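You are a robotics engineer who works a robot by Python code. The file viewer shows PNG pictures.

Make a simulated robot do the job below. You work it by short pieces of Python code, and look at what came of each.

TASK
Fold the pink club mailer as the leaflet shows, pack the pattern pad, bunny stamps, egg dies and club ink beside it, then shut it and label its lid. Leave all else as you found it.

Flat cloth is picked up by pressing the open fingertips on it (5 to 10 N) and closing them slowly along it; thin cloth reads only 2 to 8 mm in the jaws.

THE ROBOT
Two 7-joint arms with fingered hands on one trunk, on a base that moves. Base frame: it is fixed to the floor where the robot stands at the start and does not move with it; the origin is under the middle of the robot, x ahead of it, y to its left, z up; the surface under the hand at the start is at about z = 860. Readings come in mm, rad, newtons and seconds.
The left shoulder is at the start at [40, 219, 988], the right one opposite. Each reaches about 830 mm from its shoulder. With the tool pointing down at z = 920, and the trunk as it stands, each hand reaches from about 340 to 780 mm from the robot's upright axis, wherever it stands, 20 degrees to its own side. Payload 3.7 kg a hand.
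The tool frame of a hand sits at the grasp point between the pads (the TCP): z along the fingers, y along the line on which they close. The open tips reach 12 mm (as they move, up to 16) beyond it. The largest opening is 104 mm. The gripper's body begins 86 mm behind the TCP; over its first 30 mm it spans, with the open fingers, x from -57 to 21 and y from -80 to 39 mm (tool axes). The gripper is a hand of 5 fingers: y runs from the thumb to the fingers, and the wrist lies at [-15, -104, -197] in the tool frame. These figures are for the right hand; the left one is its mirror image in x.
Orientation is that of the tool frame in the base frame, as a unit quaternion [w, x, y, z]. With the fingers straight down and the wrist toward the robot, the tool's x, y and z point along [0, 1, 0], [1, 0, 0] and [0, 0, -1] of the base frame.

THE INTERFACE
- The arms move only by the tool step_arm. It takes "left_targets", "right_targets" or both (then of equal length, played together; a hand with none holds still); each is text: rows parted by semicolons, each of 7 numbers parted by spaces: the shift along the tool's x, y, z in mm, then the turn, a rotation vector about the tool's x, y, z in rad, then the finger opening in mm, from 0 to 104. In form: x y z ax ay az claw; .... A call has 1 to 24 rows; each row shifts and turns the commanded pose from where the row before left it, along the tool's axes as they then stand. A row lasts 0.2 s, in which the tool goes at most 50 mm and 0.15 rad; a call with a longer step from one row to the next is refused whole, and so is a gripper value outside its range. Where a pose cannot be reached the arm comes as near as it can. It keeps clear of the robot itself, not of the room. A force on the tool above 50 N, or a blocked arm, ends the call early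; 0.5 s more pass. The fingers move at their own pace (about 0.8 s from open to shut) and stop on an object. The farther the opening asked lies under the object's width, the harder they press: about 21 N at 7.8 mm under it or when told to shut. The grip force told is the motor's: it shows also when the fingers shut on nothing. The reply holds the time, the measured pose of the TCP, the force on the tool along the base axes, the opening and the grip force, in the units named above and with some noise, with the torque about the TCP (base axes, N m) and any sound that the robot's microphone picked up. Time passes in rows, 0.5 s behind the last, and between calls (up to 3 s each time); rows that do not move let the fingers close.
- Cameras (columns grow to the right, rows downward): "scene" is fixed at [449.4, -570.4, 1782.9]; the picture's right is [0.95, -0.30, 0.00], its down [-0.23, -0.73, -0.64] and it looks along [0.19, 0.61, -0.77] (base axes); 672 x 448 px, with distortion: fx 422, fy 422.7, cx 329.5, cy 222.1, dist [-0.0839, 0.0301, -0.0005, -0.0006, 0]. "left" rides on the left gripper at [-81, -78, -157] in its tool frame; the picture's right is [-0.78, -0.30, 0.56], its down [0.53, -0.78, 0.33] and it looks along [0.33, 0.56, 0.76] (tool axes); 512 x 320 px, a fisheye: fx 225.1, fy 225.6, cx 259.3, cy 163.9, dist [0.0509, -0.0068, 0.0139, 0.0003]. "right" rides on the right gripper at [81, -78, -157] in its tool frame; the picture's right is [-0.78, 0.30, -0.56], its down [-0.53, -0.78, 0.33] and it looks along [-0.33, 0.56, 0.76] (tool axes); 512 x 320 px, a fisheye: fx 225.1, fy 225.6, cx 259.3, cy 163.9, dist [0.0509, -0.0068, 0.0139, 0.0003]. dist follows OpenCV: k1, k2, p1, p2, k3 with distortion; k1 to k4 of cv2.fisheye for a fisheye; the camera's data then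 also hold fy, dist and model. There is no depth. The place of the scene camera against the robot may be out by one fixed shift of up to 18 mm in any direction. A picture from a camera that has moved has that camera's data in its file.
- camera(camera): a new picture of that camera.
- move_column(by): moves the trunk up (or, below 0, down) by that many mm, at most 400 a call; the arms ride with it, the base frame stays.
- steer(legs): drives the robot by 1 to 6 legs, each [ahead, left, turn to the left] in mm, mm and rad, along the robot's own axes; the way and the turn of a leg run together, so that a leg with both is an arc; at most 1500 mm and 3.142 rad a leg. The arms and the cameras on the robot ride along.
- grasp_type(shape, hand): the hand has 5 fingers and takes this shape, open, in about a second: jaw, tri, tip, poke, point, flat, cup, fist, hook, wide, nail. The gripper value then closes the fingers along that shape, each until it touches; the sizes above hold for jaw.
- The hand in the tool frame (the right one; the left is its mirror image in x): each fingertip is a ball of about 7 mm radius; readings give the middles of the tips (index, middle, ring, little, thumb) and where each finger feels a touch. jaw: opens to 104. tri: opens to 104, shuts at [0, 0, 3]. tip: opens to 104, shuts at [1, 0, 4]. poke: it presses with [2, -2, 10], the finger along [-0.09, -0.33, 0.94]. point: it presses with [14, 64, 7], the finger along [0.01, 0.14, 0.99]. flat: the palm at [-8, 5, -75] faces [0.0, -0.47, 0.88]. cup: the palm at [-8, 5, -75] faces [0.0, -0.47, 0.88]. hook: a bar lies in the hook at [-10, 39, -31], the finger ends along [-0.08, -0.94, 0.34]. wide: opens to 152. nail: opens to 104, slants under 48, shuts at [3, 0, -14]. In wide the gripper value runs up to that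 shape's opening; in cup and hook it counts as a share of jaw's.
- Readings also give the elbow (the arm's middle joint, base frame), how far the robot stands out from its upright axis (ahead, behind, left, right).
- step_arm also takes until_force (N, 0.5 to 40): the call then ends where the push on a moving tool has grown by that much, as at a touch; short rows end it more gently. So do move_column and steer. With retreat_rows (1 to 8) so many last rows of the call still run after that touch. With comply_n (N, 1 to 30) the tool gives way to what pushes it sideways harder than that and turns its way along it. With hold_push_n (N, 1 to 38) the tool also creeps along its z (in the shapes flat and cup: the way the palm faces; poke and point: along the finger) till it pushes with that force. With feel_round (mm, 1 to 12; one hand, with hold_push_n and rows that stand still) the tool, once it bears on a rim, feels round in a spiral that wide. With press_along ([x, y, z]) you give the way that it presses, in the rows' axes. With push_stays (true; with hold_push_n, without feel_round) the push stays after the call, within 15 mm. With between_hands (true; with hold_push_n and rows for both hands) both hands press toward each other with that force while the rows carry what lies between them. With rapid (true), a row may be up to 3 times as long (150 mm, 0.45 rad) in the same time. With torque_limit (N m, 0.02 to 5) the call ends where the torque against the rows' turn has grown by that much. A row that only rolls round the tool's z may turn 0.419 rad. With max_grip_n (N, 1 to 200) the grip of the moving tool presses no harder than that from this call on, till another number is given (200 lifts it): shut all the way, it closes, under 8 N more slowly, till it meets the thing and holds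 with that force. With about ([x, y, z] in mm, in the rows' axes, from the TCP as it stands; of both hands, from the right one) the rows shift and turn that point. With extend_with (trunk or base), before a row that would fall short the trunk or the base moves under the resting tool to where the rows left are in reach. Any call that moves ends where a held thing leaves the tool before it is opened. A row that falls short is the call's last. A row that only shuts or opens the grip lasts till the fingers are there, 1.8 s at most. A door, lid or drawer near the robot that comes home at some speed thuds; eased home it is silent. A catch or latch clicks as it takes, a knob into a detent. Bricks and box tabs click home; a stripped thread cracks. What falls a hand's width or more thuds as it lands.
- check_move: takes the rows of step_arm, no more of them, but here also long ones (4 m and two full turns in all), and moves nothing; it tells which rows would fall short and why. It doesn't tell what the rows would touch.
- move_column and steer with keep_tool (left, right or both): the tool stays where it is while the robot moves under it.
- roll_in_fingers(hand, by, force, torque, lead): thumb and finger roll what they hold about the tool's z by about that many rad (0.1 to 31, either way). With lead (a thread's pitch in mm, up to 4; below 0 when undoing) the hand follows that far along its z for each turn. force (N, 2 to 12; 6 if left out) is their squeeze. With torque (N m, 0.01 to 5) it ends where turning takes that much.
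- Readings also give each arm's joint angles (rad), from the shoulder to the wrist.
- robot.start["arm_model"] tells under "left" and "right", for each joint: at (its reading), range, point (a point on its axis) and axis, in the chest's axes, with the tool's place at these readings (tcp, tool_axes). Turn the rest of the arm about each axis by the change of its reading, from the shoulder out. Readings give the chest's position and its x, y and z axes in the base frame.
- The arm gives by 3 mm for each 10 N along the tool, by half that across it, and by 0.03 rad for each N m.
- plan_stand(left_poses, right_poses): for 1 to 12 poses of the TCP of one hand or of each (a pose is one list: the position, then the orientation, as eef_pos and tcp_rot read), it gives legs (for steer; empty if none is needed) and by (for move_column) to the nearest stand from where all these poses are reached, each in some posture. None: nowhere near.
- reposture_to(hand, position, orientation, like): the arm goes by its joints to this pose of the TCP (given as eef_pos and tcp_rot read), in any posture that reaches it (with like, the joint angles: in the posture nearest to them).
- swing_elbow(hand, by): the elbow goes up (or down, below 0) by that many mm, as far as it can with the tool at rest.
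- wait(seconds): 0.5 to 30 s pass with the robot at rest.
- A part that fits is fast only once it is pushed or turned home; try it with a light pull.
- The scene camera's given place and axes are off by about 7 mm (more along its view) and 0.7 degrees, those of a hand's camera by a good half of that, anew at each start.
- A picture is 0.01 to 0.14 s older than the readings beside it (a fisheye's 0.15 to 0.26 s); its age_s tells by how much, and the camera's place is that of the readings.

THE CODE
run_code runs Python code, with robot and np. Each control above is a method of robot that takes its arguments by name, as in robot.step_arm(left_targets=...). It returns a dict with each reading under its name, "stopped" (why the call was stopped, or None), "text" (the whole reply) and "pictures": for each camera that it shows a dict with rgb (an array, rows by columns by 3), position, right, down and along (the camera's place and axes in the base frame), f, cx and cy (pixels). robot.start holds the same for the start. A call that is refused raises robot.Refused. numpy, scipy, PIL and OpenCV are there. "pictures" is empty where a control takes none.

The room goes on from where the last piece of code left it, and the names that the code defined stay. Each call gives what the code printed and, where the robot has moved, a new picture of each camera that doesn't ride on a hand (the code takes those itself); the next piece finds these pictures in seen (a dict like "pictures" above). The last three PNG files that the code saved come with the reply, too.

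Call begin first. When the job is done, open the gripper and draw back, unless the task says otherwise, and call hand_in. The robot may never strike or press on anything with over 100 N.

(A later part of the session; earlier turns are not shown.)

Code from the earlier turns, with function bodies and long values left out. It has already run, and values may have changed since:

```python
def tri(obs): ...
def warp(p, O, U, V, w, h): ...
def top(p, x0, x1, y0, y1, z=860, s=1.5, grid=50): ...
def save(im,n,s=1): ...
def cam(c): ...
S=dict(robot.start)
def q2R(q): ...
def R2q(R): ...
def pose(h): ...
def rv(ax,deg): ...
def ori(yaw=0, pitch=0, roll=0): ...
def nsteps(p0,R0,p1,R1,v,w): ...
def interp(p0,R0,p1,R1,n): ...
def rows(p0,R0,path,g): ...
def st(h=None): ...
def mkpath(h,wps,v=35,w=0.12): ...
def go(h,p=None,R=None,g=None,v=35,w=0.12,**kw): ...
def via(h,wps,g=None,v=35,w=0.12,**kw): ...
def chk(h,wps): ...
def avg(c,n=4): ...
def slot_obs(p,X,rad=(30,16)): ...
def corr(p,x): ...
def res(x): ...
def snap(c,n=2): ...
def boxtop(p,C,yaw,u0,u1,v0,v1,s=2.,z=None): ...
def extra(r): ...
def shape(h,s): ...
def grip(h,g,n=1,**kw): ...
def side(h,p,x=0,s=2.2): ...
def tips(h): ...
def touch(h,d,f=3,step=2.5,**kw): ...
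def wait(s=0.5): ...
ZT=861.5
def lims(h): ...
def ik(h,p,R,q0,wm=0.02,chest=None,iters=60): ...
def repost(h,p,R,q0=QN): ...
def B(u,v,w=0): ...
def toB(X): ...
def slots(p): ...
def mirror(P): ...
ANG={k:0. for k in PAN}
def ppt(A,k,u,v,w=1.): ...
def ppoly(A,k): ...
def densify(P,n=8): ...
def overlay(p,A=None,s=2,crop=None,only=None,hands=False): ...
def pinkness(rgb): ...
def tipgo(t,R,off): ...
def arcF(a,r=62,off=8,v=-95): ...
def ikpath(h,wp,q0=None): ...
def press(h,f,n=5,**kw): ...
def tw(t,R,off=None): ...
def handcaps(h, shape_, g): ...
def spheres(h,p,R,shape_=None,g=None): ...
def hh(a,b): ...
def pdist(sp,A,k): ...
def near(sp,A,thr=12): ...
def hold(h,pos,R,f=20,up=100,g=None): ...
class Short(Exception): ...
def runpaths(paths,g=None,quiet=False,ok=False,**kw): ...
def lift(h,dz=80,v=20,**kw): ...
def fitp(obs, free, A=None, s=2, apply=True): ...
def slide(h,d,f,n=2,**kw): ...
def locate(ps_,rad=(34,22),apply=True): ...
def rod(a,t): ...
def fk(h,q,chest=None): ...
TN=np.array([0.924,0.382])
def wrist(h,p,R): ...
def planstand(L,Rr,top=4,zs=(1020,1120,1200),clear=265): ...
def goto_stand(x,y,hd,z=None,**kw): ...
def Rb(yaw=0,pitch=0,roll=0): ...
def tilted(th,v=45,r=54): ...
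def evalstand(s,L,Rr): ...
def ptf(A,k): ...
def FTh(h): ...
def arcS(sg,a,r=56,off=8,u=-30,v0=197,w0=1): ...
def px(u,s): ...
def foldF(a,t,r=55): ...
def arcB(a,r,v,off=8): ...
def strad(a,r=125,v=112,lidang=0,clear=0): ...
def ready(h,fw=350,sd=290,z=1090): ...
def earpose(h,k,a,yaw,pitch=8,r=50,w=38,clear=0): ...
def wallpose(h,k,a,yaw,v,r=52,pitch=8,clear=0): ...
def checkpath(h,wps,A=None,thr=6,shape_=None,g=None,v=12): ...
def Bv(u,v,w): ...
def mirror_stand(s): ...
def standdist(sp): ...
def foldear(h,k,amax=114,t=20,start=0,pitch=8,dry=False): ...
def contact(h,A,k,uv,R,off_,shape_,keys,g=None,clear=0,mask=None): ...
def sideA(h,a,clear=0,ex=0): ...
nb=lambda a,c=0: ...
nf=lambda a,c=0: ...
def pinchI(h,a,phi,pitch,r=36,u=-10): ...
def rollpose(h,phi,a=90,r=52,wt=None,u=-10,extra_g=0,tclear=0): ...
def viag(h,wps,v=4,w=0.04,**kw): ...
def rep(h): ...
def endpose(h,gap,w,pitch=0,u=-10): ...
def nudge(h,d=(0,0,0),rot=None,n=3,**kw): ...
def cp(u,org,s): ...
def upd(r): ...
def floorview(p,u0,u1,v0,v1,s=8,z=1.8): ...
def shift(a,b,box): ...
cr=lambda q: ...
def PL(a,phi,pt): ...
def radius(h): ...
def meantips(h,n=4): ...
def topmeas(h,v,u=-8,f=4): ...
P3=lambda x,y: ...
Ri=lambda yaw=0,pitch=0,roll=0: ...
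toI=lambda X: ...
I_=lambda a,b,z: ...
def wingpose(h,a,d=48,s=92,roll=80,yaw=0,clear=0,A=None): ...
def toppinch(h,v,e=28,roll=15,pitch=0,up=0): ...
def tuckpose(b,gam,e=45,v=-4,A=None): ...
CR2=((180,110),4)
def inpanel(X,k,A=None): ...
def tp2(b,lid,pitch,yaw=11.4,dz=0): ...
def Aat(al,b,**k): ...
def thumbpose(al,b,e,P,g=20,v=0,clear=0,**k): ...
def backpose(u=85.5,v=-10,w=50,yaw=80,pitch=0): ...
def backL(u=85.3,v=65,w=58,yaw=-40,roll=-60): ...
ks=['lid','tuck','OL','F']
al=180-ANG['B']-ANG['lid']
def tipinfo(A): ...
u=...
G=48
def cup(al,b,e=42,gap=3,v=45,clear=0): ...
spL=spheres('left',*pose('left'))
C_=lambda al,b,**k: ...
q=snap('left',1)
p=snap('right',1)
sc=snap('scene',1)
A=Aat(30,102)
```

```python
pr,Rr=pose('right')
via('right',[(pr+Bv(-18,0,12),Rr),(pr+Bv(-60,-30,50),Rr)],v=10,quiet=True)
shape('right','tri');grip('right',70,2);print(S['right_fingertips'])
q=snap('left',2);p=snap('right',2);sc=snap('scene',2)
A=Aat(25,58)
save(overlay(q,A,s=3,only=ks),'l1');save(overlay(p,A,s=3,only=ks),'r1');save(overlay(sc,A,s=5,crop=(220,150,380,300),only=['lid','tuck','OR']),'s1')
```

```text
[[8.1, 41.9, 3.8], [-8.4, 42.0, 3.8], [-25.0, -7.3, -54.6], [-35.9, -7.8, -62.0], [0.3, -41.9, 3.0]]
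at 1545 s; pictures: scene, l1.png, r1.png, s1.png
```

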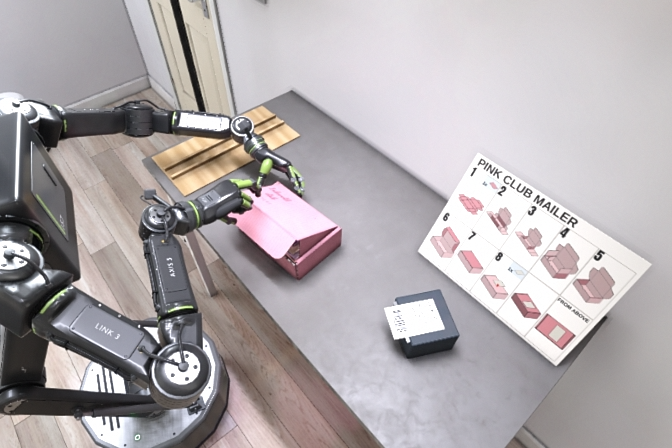

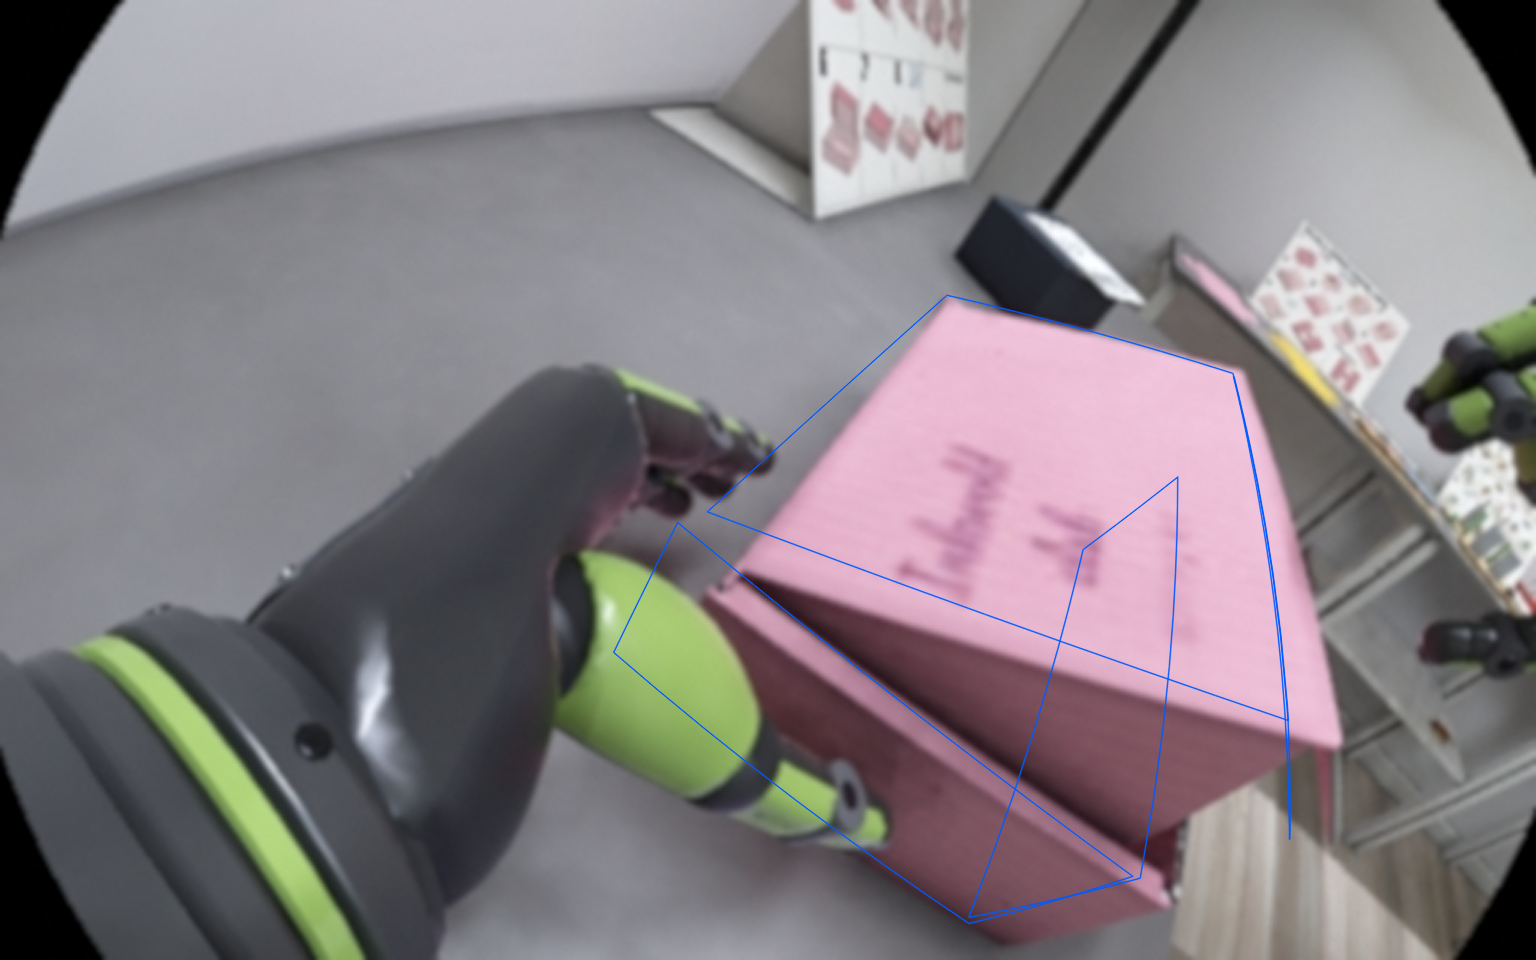

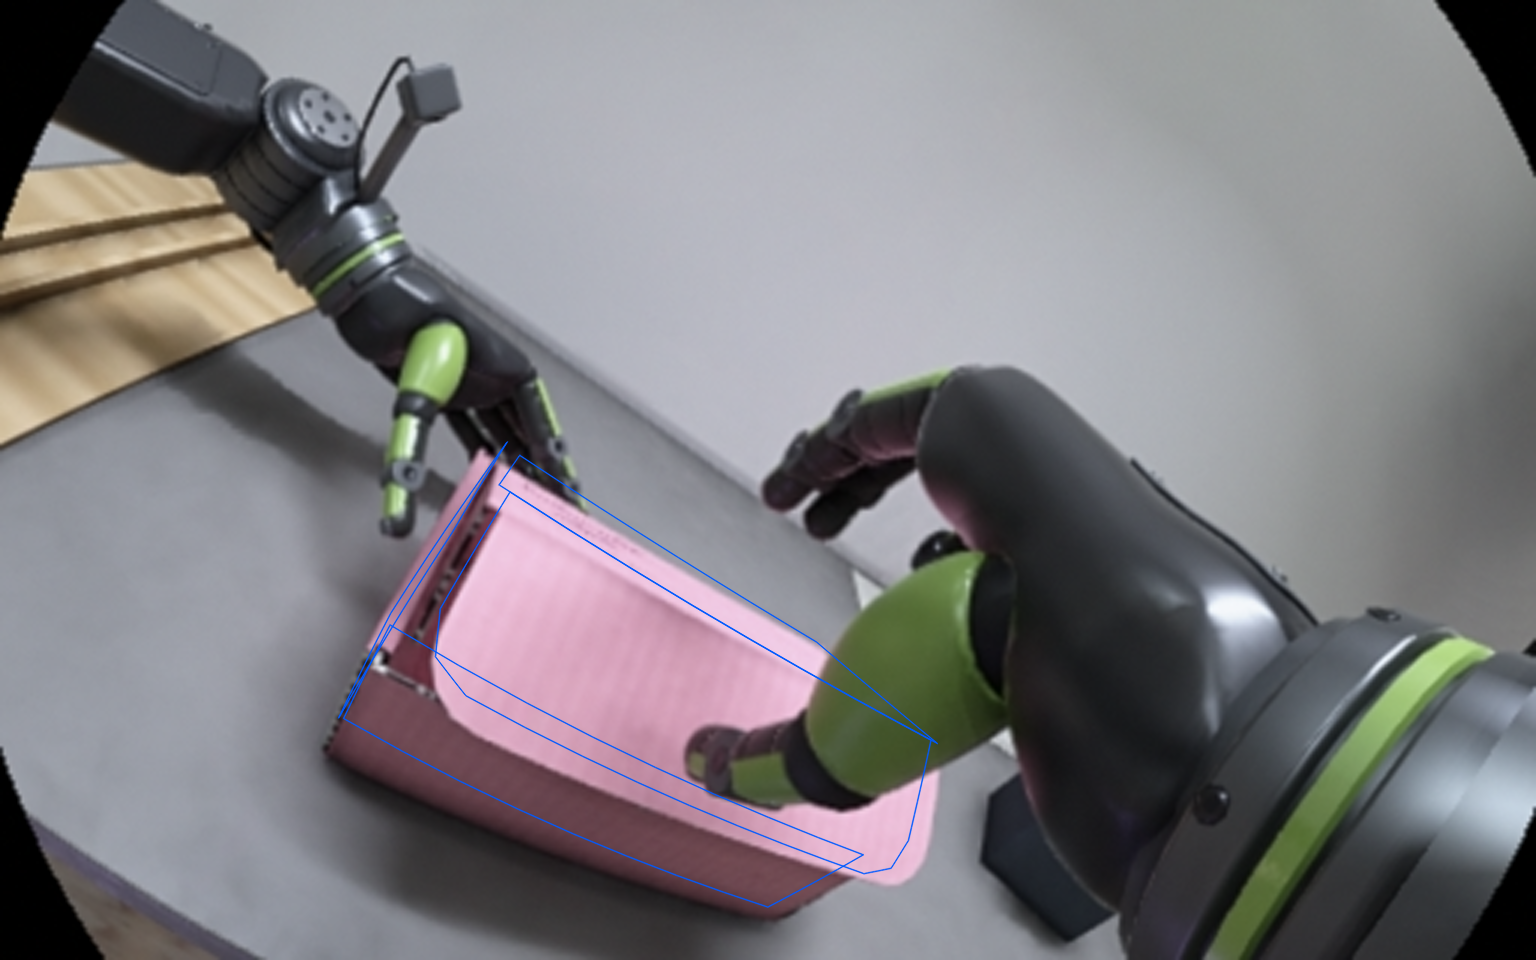

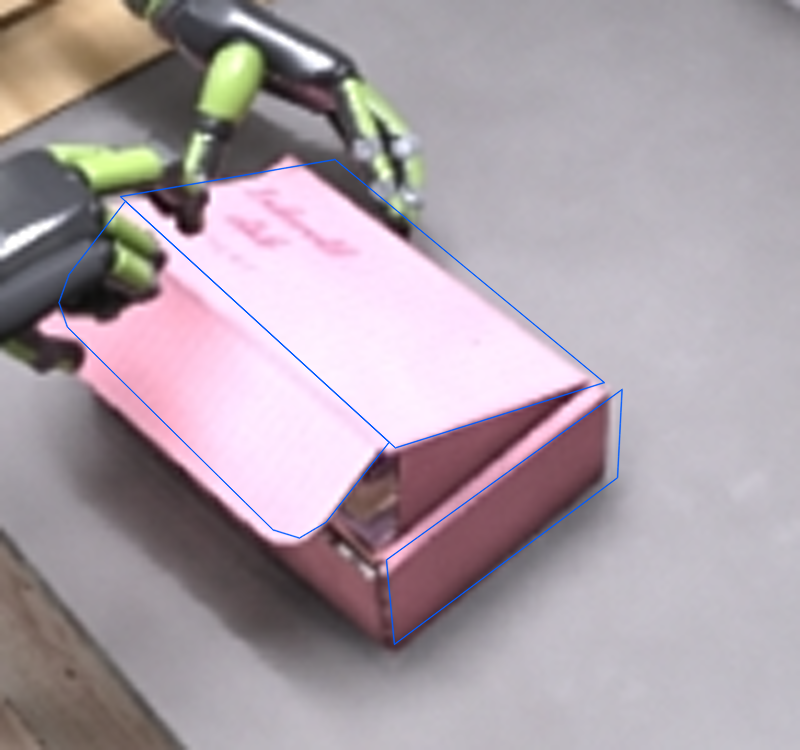

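```python
CR3=((220,150),5)
ANG.update(Aat(28,58))
fitp([(q,'lid',(299.5,109.5),(1337,745)),(q,'lid',(299.5,-109.5),(1242,373)),(q,'lid',(150.5,109.5),(742,572)),(q,'F',(-150.5,117.5),(1176,897)),(q,'OL',(-78,119.5),(1005,944)),(q,'tuck',(367,85),(1339,843)),
(p,'lid',(299.5,109.5),(487,505)),(p,'tuck',((367,85),(367,-85)),(620,785)),(p,'F',(-150.5,117.5),(378,658)),(p,'OL',(-78,119.5),(328,752)),(p,'OR',(-78,-119.5),(775,920)),
(sc,'lid',(299.5,-109.5),(392,449))+CR3,(sc,'OR',(-78,-119.5),(390,648))+CR3,(sc,'OR',(78,-194),(608,386))+CR3],['x','y','yaw','F','B','lid','tuck'],s=3)
al=180-ANG['B']-ANG['lid'];print(al,tipinfo(ANG))
def underpose(al,b,e,P,g=70,v=0,clear=0):
    A=Aat(al,b);R=Rb(0,P);Rk,tk=ptf(A,'tuck');n=Bv(*(Rk@[0,0,1.]));off=25.
    for _ in range(10):
        p_=ppt(A,'tuck',299.5+e,v)+n*off-R@np.array([0,-(g/2+7),3]);sp=spheres('right',p_,R,'tri',g);m=sp[2][:,1]<-15
        off-=0.8*(pdist((sp[0][m],sp[1][m],sp[2][m]),A,'tuck')[0]-clear)
    return p_,R
US=[(al,58,50,62),(35,52,50,62),(45,48,48,62),(55,46,46,62)]
for t in US:
    P=underpose(*t);sp=spheres('right',*P,'tri',70);print(t,toB(P[0]).round(),near(sp,Aat(t[0],t[1]),thr=20))
def tp3(al,b,pitch,e=45,v=0,dz=0):
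    A=Aat(al,b);R=Rb(0,pitch);return ppt(A,'tuck',299.5+e,v)-R@np.array([0,0,3.3])+[0,0,dz],R
Rq=[underpose(*US[0]),underpose(*US[-1]),tp3(70,70,68),tp3(85,94,76)]
for s_ in [(-7,127,8,1214),(-30,100,12,1180),(-60,60,15,1150)]: evalstand(s_,[backL()],Rq)
ikpath('right',Rq)
```

```text
{'x': 562.1, 'y': 138.1, 'yaw': 28.3, 'F': 87.3, 'B': 91.3, 'lid': 62.5, 'tuck': 54.6} res [-0.3, 2.1, 0.1, 0.6, 0.8, -0.7, -0.1, 0.8, 0.2, 0.1, -0.4, -7.4, 0.3, -1.4, -3.0, -1.0, -1.0, -1.6, -1.0, -1.0, -0.9, -0.9, -0.2, -0.6, 0.5, -0.9, -0.1]
26.167116346672692 (array([-117.8,  108.1]), array([-80.5,  74.4]))
(np.float64(26.167116346672692), 58, 50, 62) [-47.   0.  93.] F -8@[2, -42, -15]; lid -8@[-28, 35, -32]; tuck -8@[-28, 35, -32] | low 45
(35, 52, 50, 62) [-67.  -0. 150.] lid 18@[6, 42, 3]; tuck -0@[3, -40, -36] | low 103
(45, 48, 48, 62) [-60.   0. 191.] tuck -0@[2, -41, -26] | low 143
(55, 46, 46, 62) [-42.   0. 223.] tuck 0@[2, -41, -26] | low 176
(-7, 127, 8, 1214) clear 356 l0.79(q4 1.1) r0.59(q4 1.9) r0.32(q4 2.2) r0.43(q4 2.1) r0.57(q4 1.9)
(-30, 100, 12, 1180) clear 388 l0.69(q4 0.9) r0.55(q4 2.0) r0.32(q4 2.2) r0.43(q4 2.1) r0.65(q4 1.9)
(-60, 60, 15, 1150) clear 431 l0.38(q4 0.4) r0.59(q4 1.9) r0.41(q4 2.1) r0.52(q4 2.0) r0.72(q4 1.8)
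[520.9 115.9 954.1] [0.19, 0.58, -0.75, 1.93, -1.22, -0.46, 1.71] err 0.0 0.0 m 0.59 [ 152.9 -235.9  949. ]
[ 525.5  118.4 1084.7] [0.4, 0.61, -0.68, 2.2, -0.44, -0.66, 1.05] err 0.0 0.0 m 0.31 [ 204.5 -238.   973.4]
[ 541.2  126.8 1077.2] [0.31, 0.48, -0.59, 2.09, -0.65, -0.46, 1.12] err 0.0 0.0 m 0.43 [ 184.2 -206.   945.9]
[ 575.   145.  1078.2] [0.25, 0.19, -0.39, 1.87, -0.92, -0.12, 1.16] err 0.0 0.0 m 0.59 [ 165.4 -123.1  915.4]
at 1545 s; pictures: none, as the robot has not moved
```

```python
def backstop(v=55,w=62):
    go('left',*backL(u=92,v=v,w=w),v=6,quiet=True)
    for u in np.arange(90,79,-1.5):
        go('left',*backL(u=u,v=v,w=w),v=2,quiet=True)
        if S.get('left_touch'): break
    rep('left');print(u)
backstop()
V=50
P=tp3(al,55,80,e=54,v=V);Pa=(P[0]-P[1][:,2]*45+[0,0,-4],P[1])
for PP,g_ in((Pa,34),(P,34),(P,0)):
    sp=spheres('right',*PP,'tri',g_);on=sp[0]@np.r_[TN[:2],0]>398-sp[1];print(near(sp,ANG),'lowest over table',((sp[0][:,2]-sp[1])[on]).min()-ZT,hh(sp,spheres('left',*pose('left'))))
ikpath('right',[Pa,P,tp3(55,62,68,e=54,v=V),tp3(85,94,76,e=54,v=V)])
wr=[(Pa[0]+Bv(-10,0,25),Rb(0,58)),Pa];checkpath('right',wr,g=34);chk('right',wr+[P])
```

```text
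L [554.4 243.8 918.5] z [-0.18, -0.85, -0.5] y [0.98, -0.21, -0.01] F [0.2, -0.1, 1.1] w 97.6 gf 0.0 elb [212.1, 530.8, 1065.1]
[[84.2, 55.1, 60.5], [89.6, 60.5, 45.2], [98.2, 68.6, 33.2], [-3.3, 133.1, 56.9]] [[-7.8, 53.0, 5.9], None, None, None, None]
85.5
 | low 2 lowest over table 81.4185462274487 162.4
tuck 10@[6, 24, 4] | low -1 lowest over table 74.96728138666538 125.3
tuck -3@[-11, 7, 4] | low -1 lowest over table 77.33511297321388 127.7
[403.4 109.5 980. ] [0.2, 0.76, -1.19, 2.05, -1.81, -1.03, 2.12] err 0.0 0.0 m 0.46 [ 146.5 -279.8  977.2]
[442.4 130.5 976.2] [0.29, 0.67, -1.18, 1.94, -1.77, -0.98, 2.14] err 0.0 0.0 m 0.58 [ 169.5 -255.2  967.5]
[ 479.5  150.4 1052.7] [0.22, 0.51, -0.77, 2.19, -0.95, -0.6, 1.3] err 0.0 0.0 m 0.32 [ 159.8 -214.7  940.5]
[ 543.5  184.8 1076.8] [0.39, 0.36, -0.76, 1.92, -1.23, -0.5, 1.59] err 0.0 0.0 m 0.6 [ 204.3 -165.8  940.6]
  path: hands 162.4 {'table': 2}
every row is in reach
right fingertips at the last pose, as now bent (base frame): [[449.0, 142.0, 1019.0], [457.0, 127.0, 1019.0], [406.0, 81.0, 980.0], [405.0, 68.0, 981.0], [440.0, 128.0, 936.0]]
at 1551 s; pictures: scene
```

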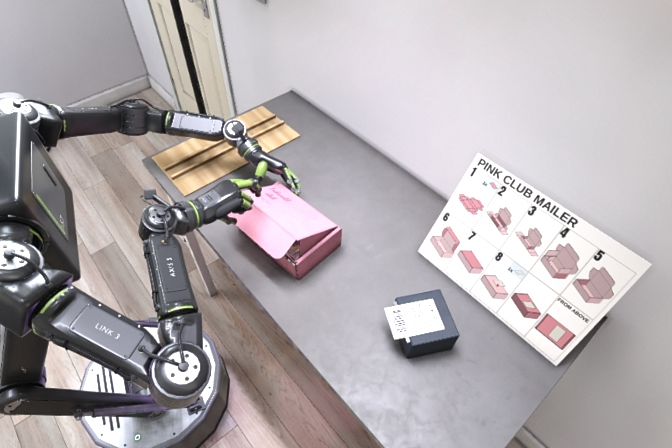

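```python
via('right',wr,g=34,v=15,w=0.08,quiet=True);st('right')
p,R=pose('right');touch('right',P[0]-p,f=3,step=4);rep('right');print(S['right_joint angles'])
q=snap('left',2);p=snap('right',2)
save(overlay(q,s=3,only=ks),'l1');save(overlay(p,s=3,only=ks),'r1')
```

```text
R [404.1 108.4 980.8] z [0.87, 0.47, -0.17] y [0.15, 0.08, 0.99] F [0.7, -0.3, -0.7] w 32.9 gf 0.0 elb [196.5, -283.9, 1006.6]
R [442.  129.3 976.8] z [0.87, 0.47, -0.17] y [0.15, 0.08, 0.99] F [-0.3, 0.0, 0.0] w 32.9 gf 0.0 elb [212.8, -259.3, 998.8]
R [442.  129.3 976.8] z [0.87, 0.47, -0.17] y [0.15, 0.08, 0.99] F [-0.3, 0.0, 0.0] w 32.9 gf 0.0 elb [212.8, -259.3, 998.8]
[[-102.1, 57.5, 138.0], [-101.8, 40.0, 139.0], [-165.0, 24.2, 117.4], [-111.5, 49.3, 89.7]] None
[0.518, 0.724, -1.468, 1.939, -1.634, -1.175, 2.121]
at 1558 s; pictures: scene, l1.png, r1.png
```

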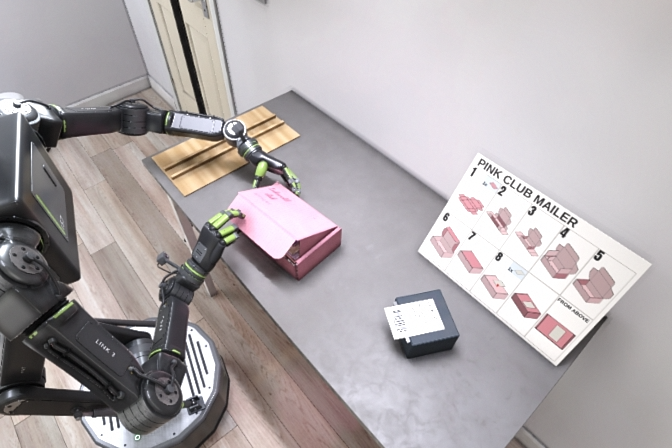

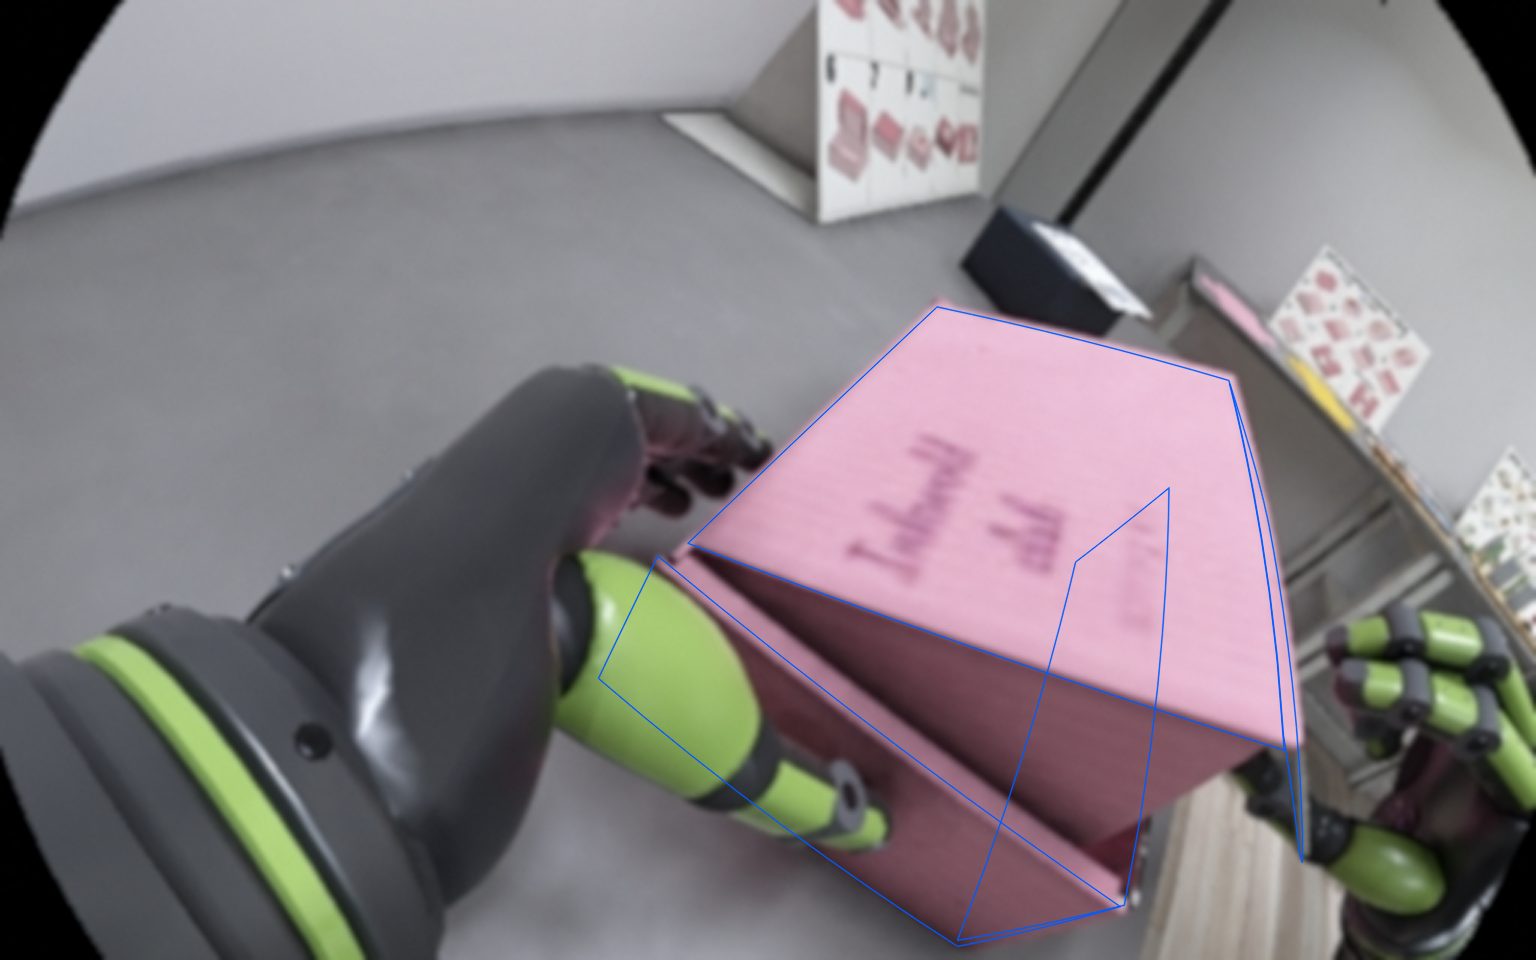

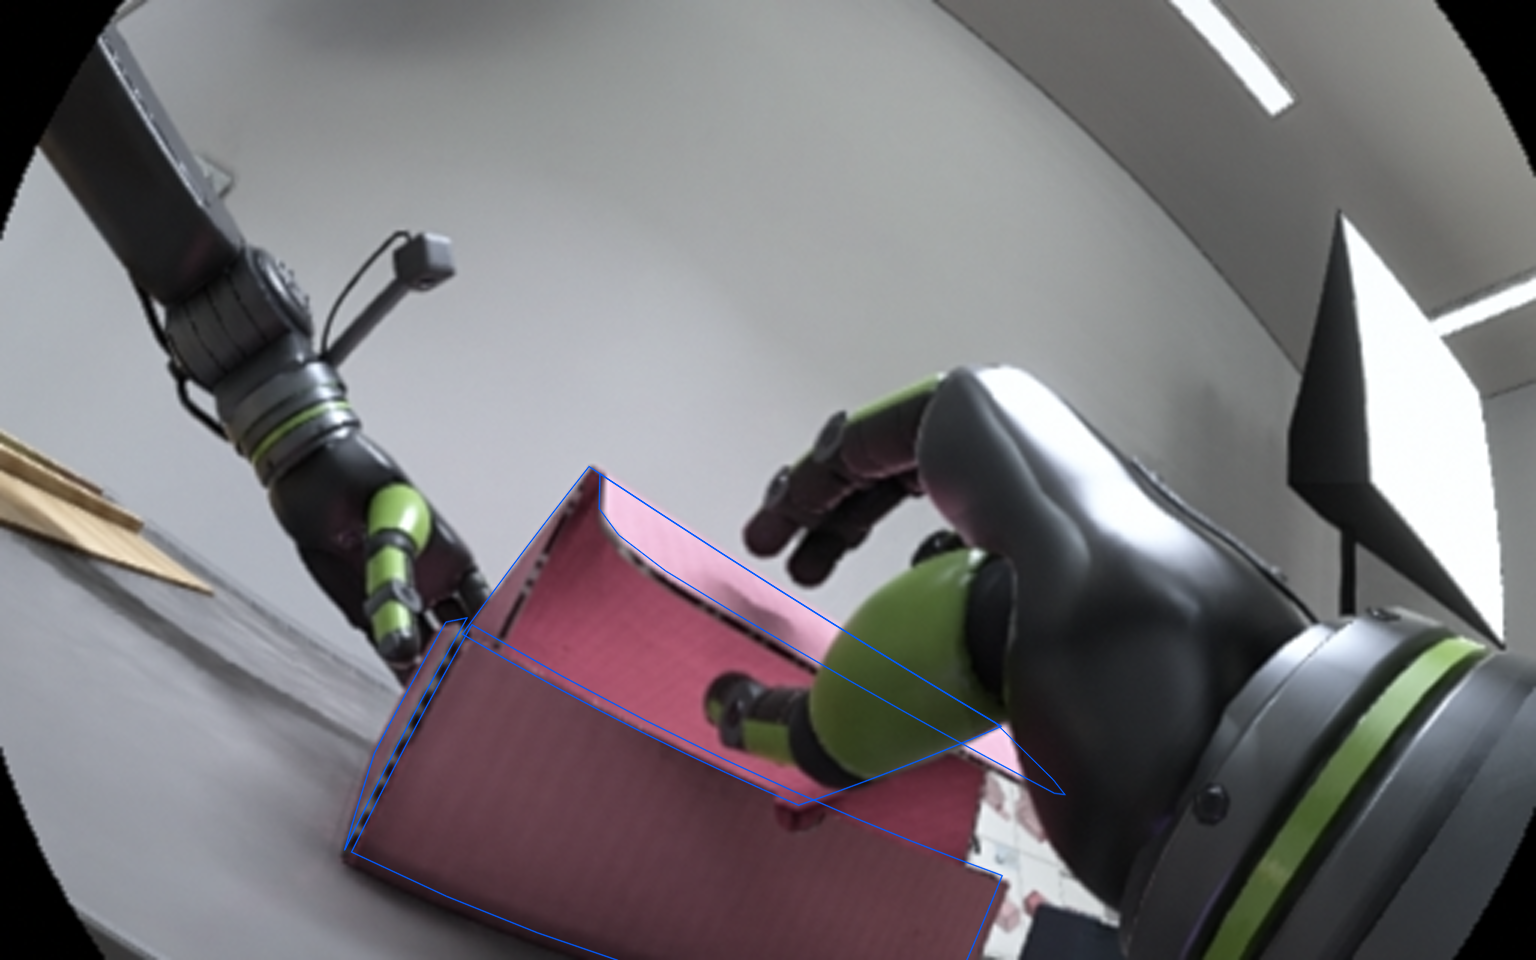

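```python
ANG['tuck']=58
go('right',*tp3(al,58,80,e=50,v=V),v=3,quiet=True)
grip('right',14,2);grip('right',0,4);rep('right')
via('right',[tp3(*t,e=50,v=V) for t in [(33,58,78),(42,60,74),(52,63,70),(62,68,68)]],v=6,w=0.06,quiet=True);rep('right');rep('left')
A=Aat(62,68);q=snap('left',1);sc=snap('scene',1)
save(overlay(q,A,s=3,only=ks),'l1');save(overlay(sc,A,s=4,crop=(180,110,450,330),only=['lid','tuck','OR']),'s1')
```

```text
R [445.4 133.2 978. ] z [0.87, 0.47, -0.16] y [0.14, 0.08, 0.99] F [-4.5, -2.1, 3.1] w 9.0 gf 21.2 elb [214.1, -253.7, 998.5]
[[-99.9, 60.0, 124.5], [-99.9, 41.8, 127.2], [-168.8, 25.9, 121.9], [-105.4, 51.6, 111.7]] [[9.2, 6.5, 4.6], [-8.2, 7.7, 9.2], None, None, [-0.6, -3.5, -6.8]]
R [ 497.8  159.5 1063.7] z [0.82, 0.44, -0.37] y [0.33, 0.18, 0.93] F [-3.1, -1.5, 4.7] w 9.9 gf 21.0 elb [266.2, -248.3, 1035.1]
[[-41.3, 56.4, 209.1], [-41.0, 39.1, 210.3], [-108.8, 23.7, 223.8], [-48.4, 48.3, 196.2]] [[7.0, 3.9, 3.8], [-7.9, 5.6, 8.7], None, None, [-0.8, -1.0, -0.4]]
L [556.7 245.3 920.7] z [-0.17, -0.85, -0.5] y [0.98, -0.2, -0.0] F [6.7, 1.9, 0.5] w 95.6 gf 0.0 elb [212.7, 525.8, 1059.7]
[[83.2, 57.2, 62.7], [92.6, 61.0, 47.6], [101.2, 69.1, 35.5], [-0.1, 132.9, 58.9]] [[-6.7, 49.8, 6.8], None, None, None, None]
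at 1569 s; pictures: scene, l1.png, s1.png
```

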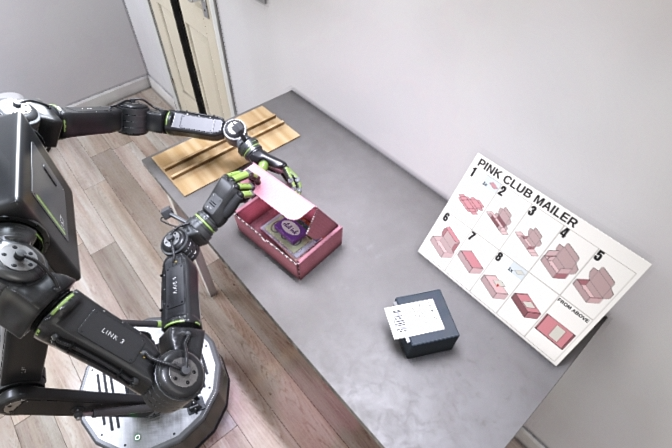

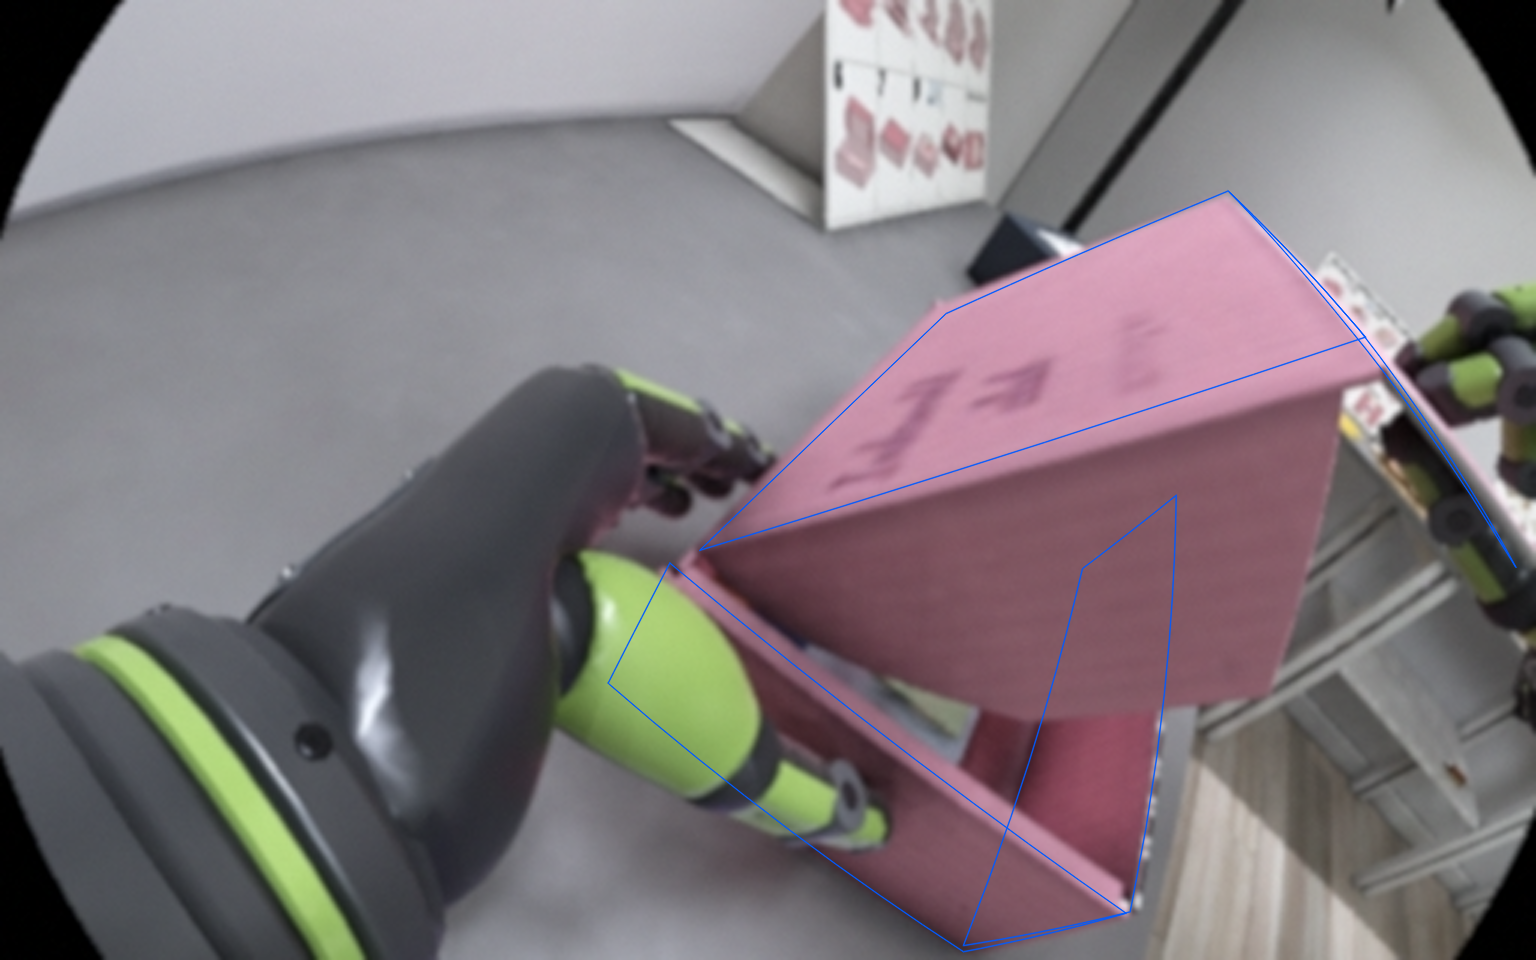

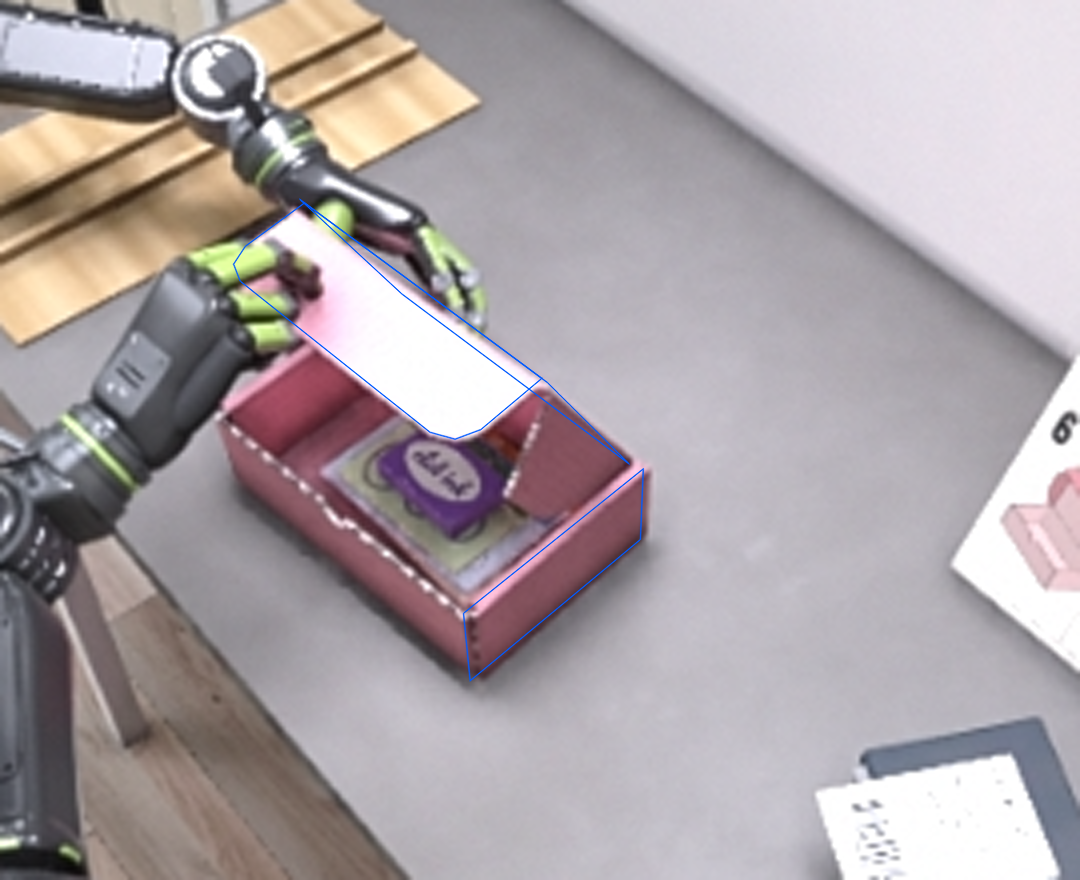

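```python
via('right',[tp3(*t,e=50,v=V,dz=-3) for t in [(69,77,69),(75,86,71),(80,95,74)]],v=5,w=0.06,quiet=True);rep('right');rep('left')
A=Aat(80,95);q=snap('left',1);sc=snap('scene',1)
save(overlay(q,A,s=3,only=ks),'l1');save(overlay(sc,A,s=4,crop=(180,110,450,330),only=['lid','tuck','OR']),'s1')
```

```text
R [ 533.5  183.  1071.8] z [0.85, 0.45, -0.26] y [0.23, 0.12, 0.96] F [-5.8, 0.1, 11.6] w 10.4 gf 21.1 elb [280.2, -218.6, 1024.1]
[[0.5, 60.1, 217.7], [0.6, 42.6, 219.7], [-68.5, 28.1, 224.5], [-5.1, 52.1, 204.1]] [[6.8, 5.2, 3.5], [-6.8, 7.4, 9.5], None, None, [-1.5, -4.7, -7.1]]
L [555.6 246.3 919.6] z [-0.17, -0.85, -0.5] y [0.98, -0.2, -0.0] F [6.8, 1.5, -0.3] w 95.5 gf 0.1 elb [212.7, 525.8, 1059.7]
[[82.8, 58.7, 61.6], [92.1, 62.5, 46.5], [100.7, 70.6, 34.4], [-0.6, 134.3, 57.8]] [[-8.0, 51.5, 6.7], None, None, None, None]
at 1573 s; pictures: scene, l1.png, s1.png
```

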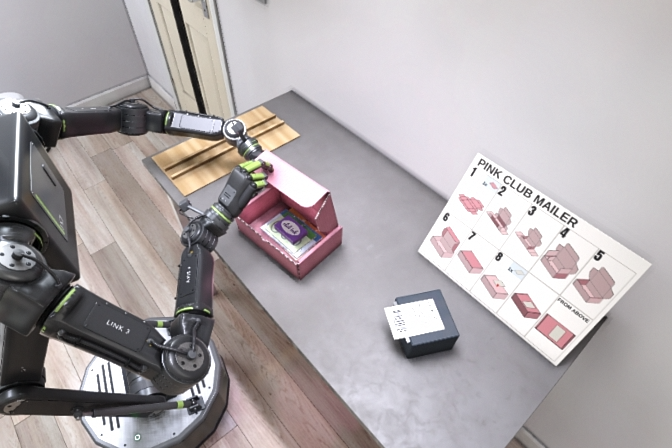

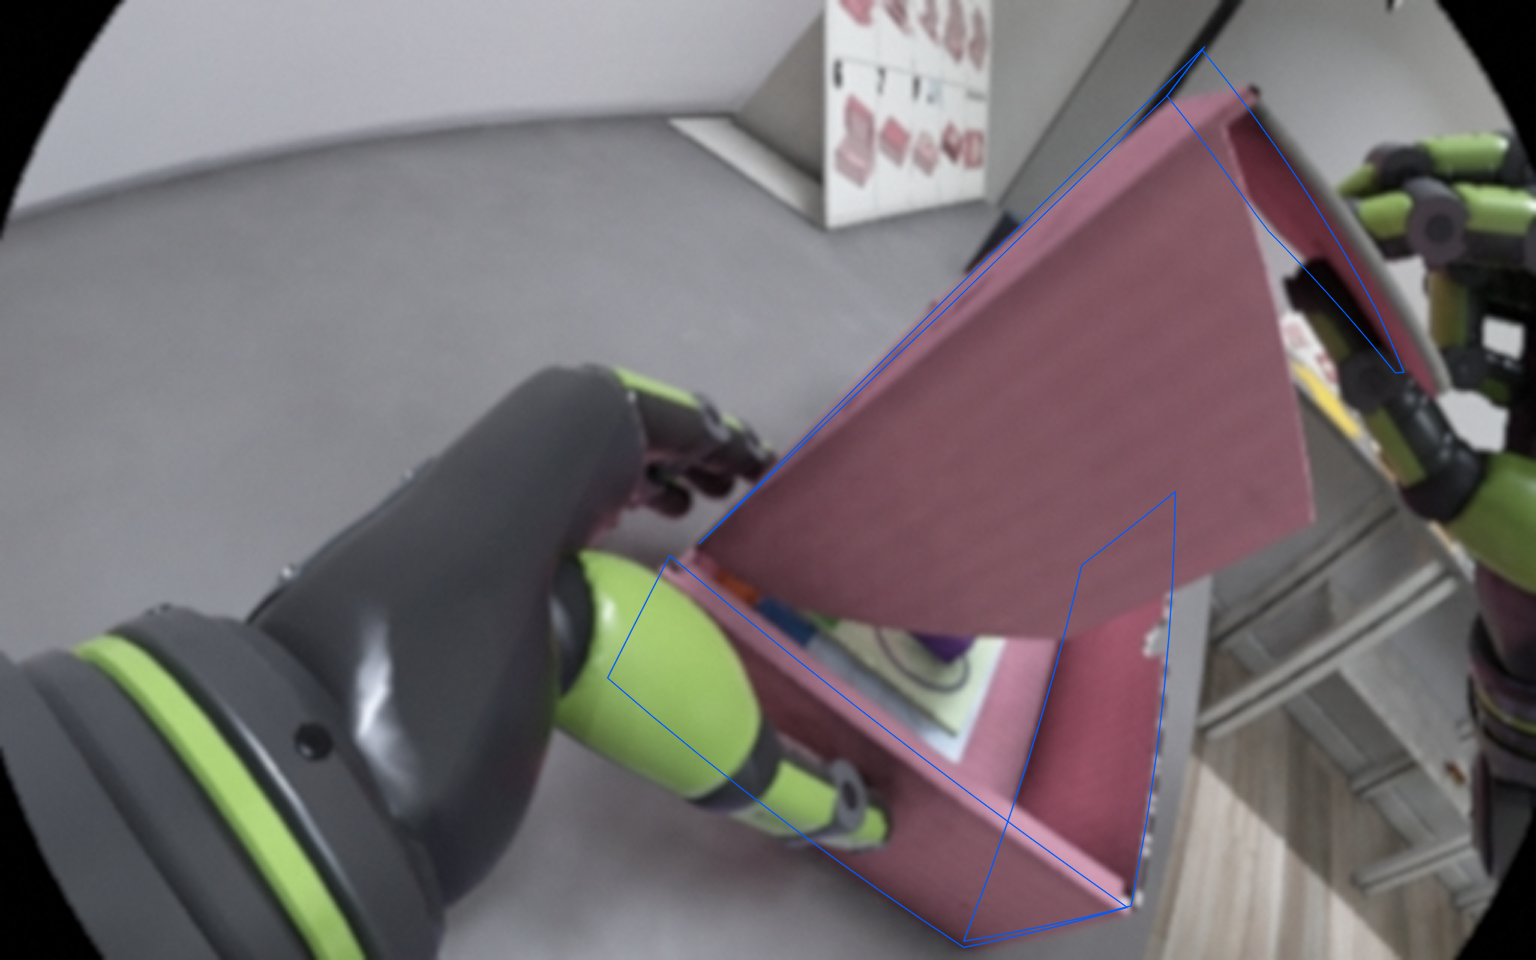

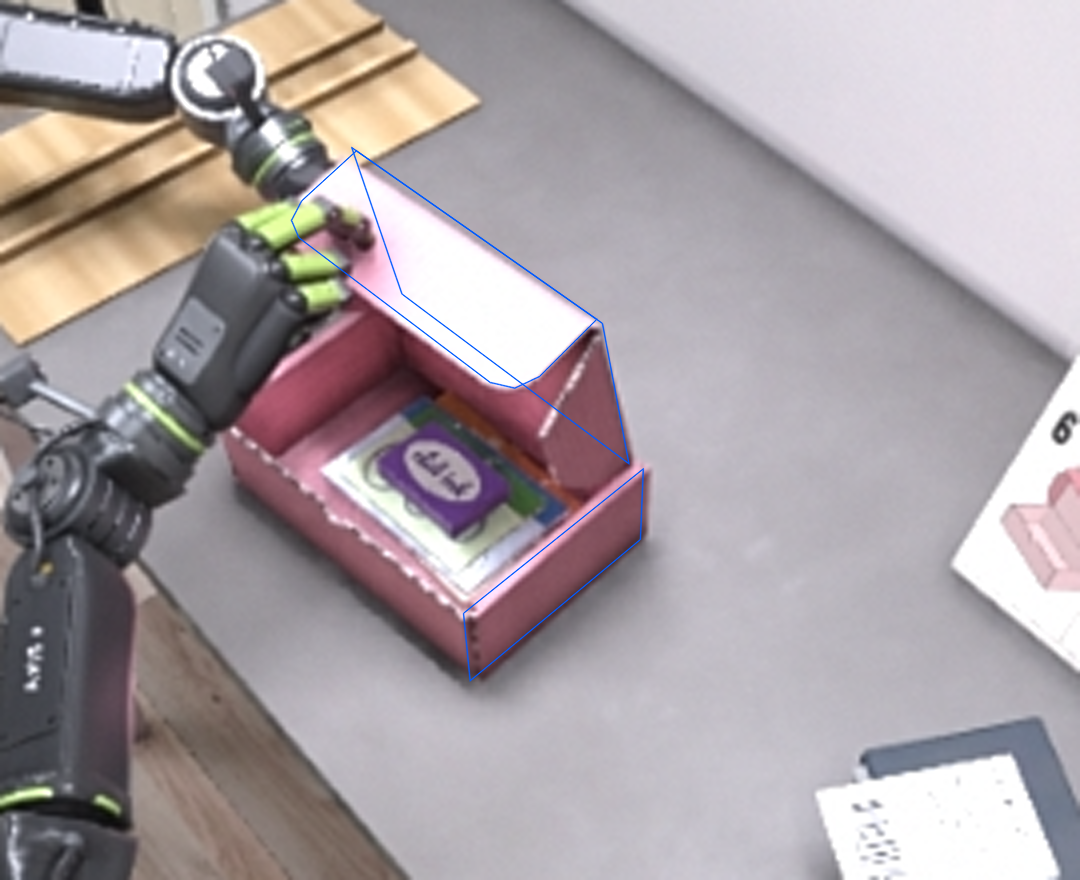

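```python
via('right',[tp3(85,96,74,e=50,v=V,dz=-3)],v=4,w=0.06,quiet=True);wait(20)
via('right',[tp3(*t,e=50,v=V) for t in [(76,86,72),(66,76,72),(58,70,74)]],v=5,w=0.06,quiet=True);rep('right');rep('left')
grip('right',22,2);grip('right',40,2);wait(1)
pr,Rr=pose('right');go('right',pr+Bv(-55,0,-3),Rr,v=10,quiet=True);wait(1)
A=Aat(56,70);q=snap('left',2);sc=snap('scene',2);p=snap('right',2)
save(overlay(q,A,s=3,only=ks),'l1');save(overlay(sc,A,s=4,crop=(180,110,450,330),only=['lid','tuck','OR']),'s1');save(overlay(p,A,s=3,only=ks),'r1')
```

```text
R [ 491.5  153.2 1050.8] z [0.85, 0.45, -0.28] y [0.25, 0.13, 0.96] F [-3.0, -2.4, 7.4] w 9.7 gf 20.7 elb [251.3, -252.8, 1022.1]
[[-49.7, 56.0, 197.5], [-50.5, 37.3, 199.0], [-119.3, 21.7, 204.8], [-55.2, 46.1, 183.4]] [[10.1, 5.4, 4.8], [-10.6, 7.7, 8.7], None, None, [0.0, -5.7, -10.4]]
L [555.3 246.  919.5] z [-0.17, -0.85, -0.5] y [0.98, -0.2, -0.01] F [4.6, 2.5, -0.2] w 95.1 gf 0.1 elb [211.4, 529.2, 1060.7]
[[80.8, 60.4, 60.3], [91.7, 62.4, 46.3], [100.3, 70.5, 34.2], [-1.1, 134.2, 57.8]] [[-7.2, 47.7, 7.0], None, None, None, None]
at 1608 s; pictures: scene, l1.png, s1.png, r1.png
```

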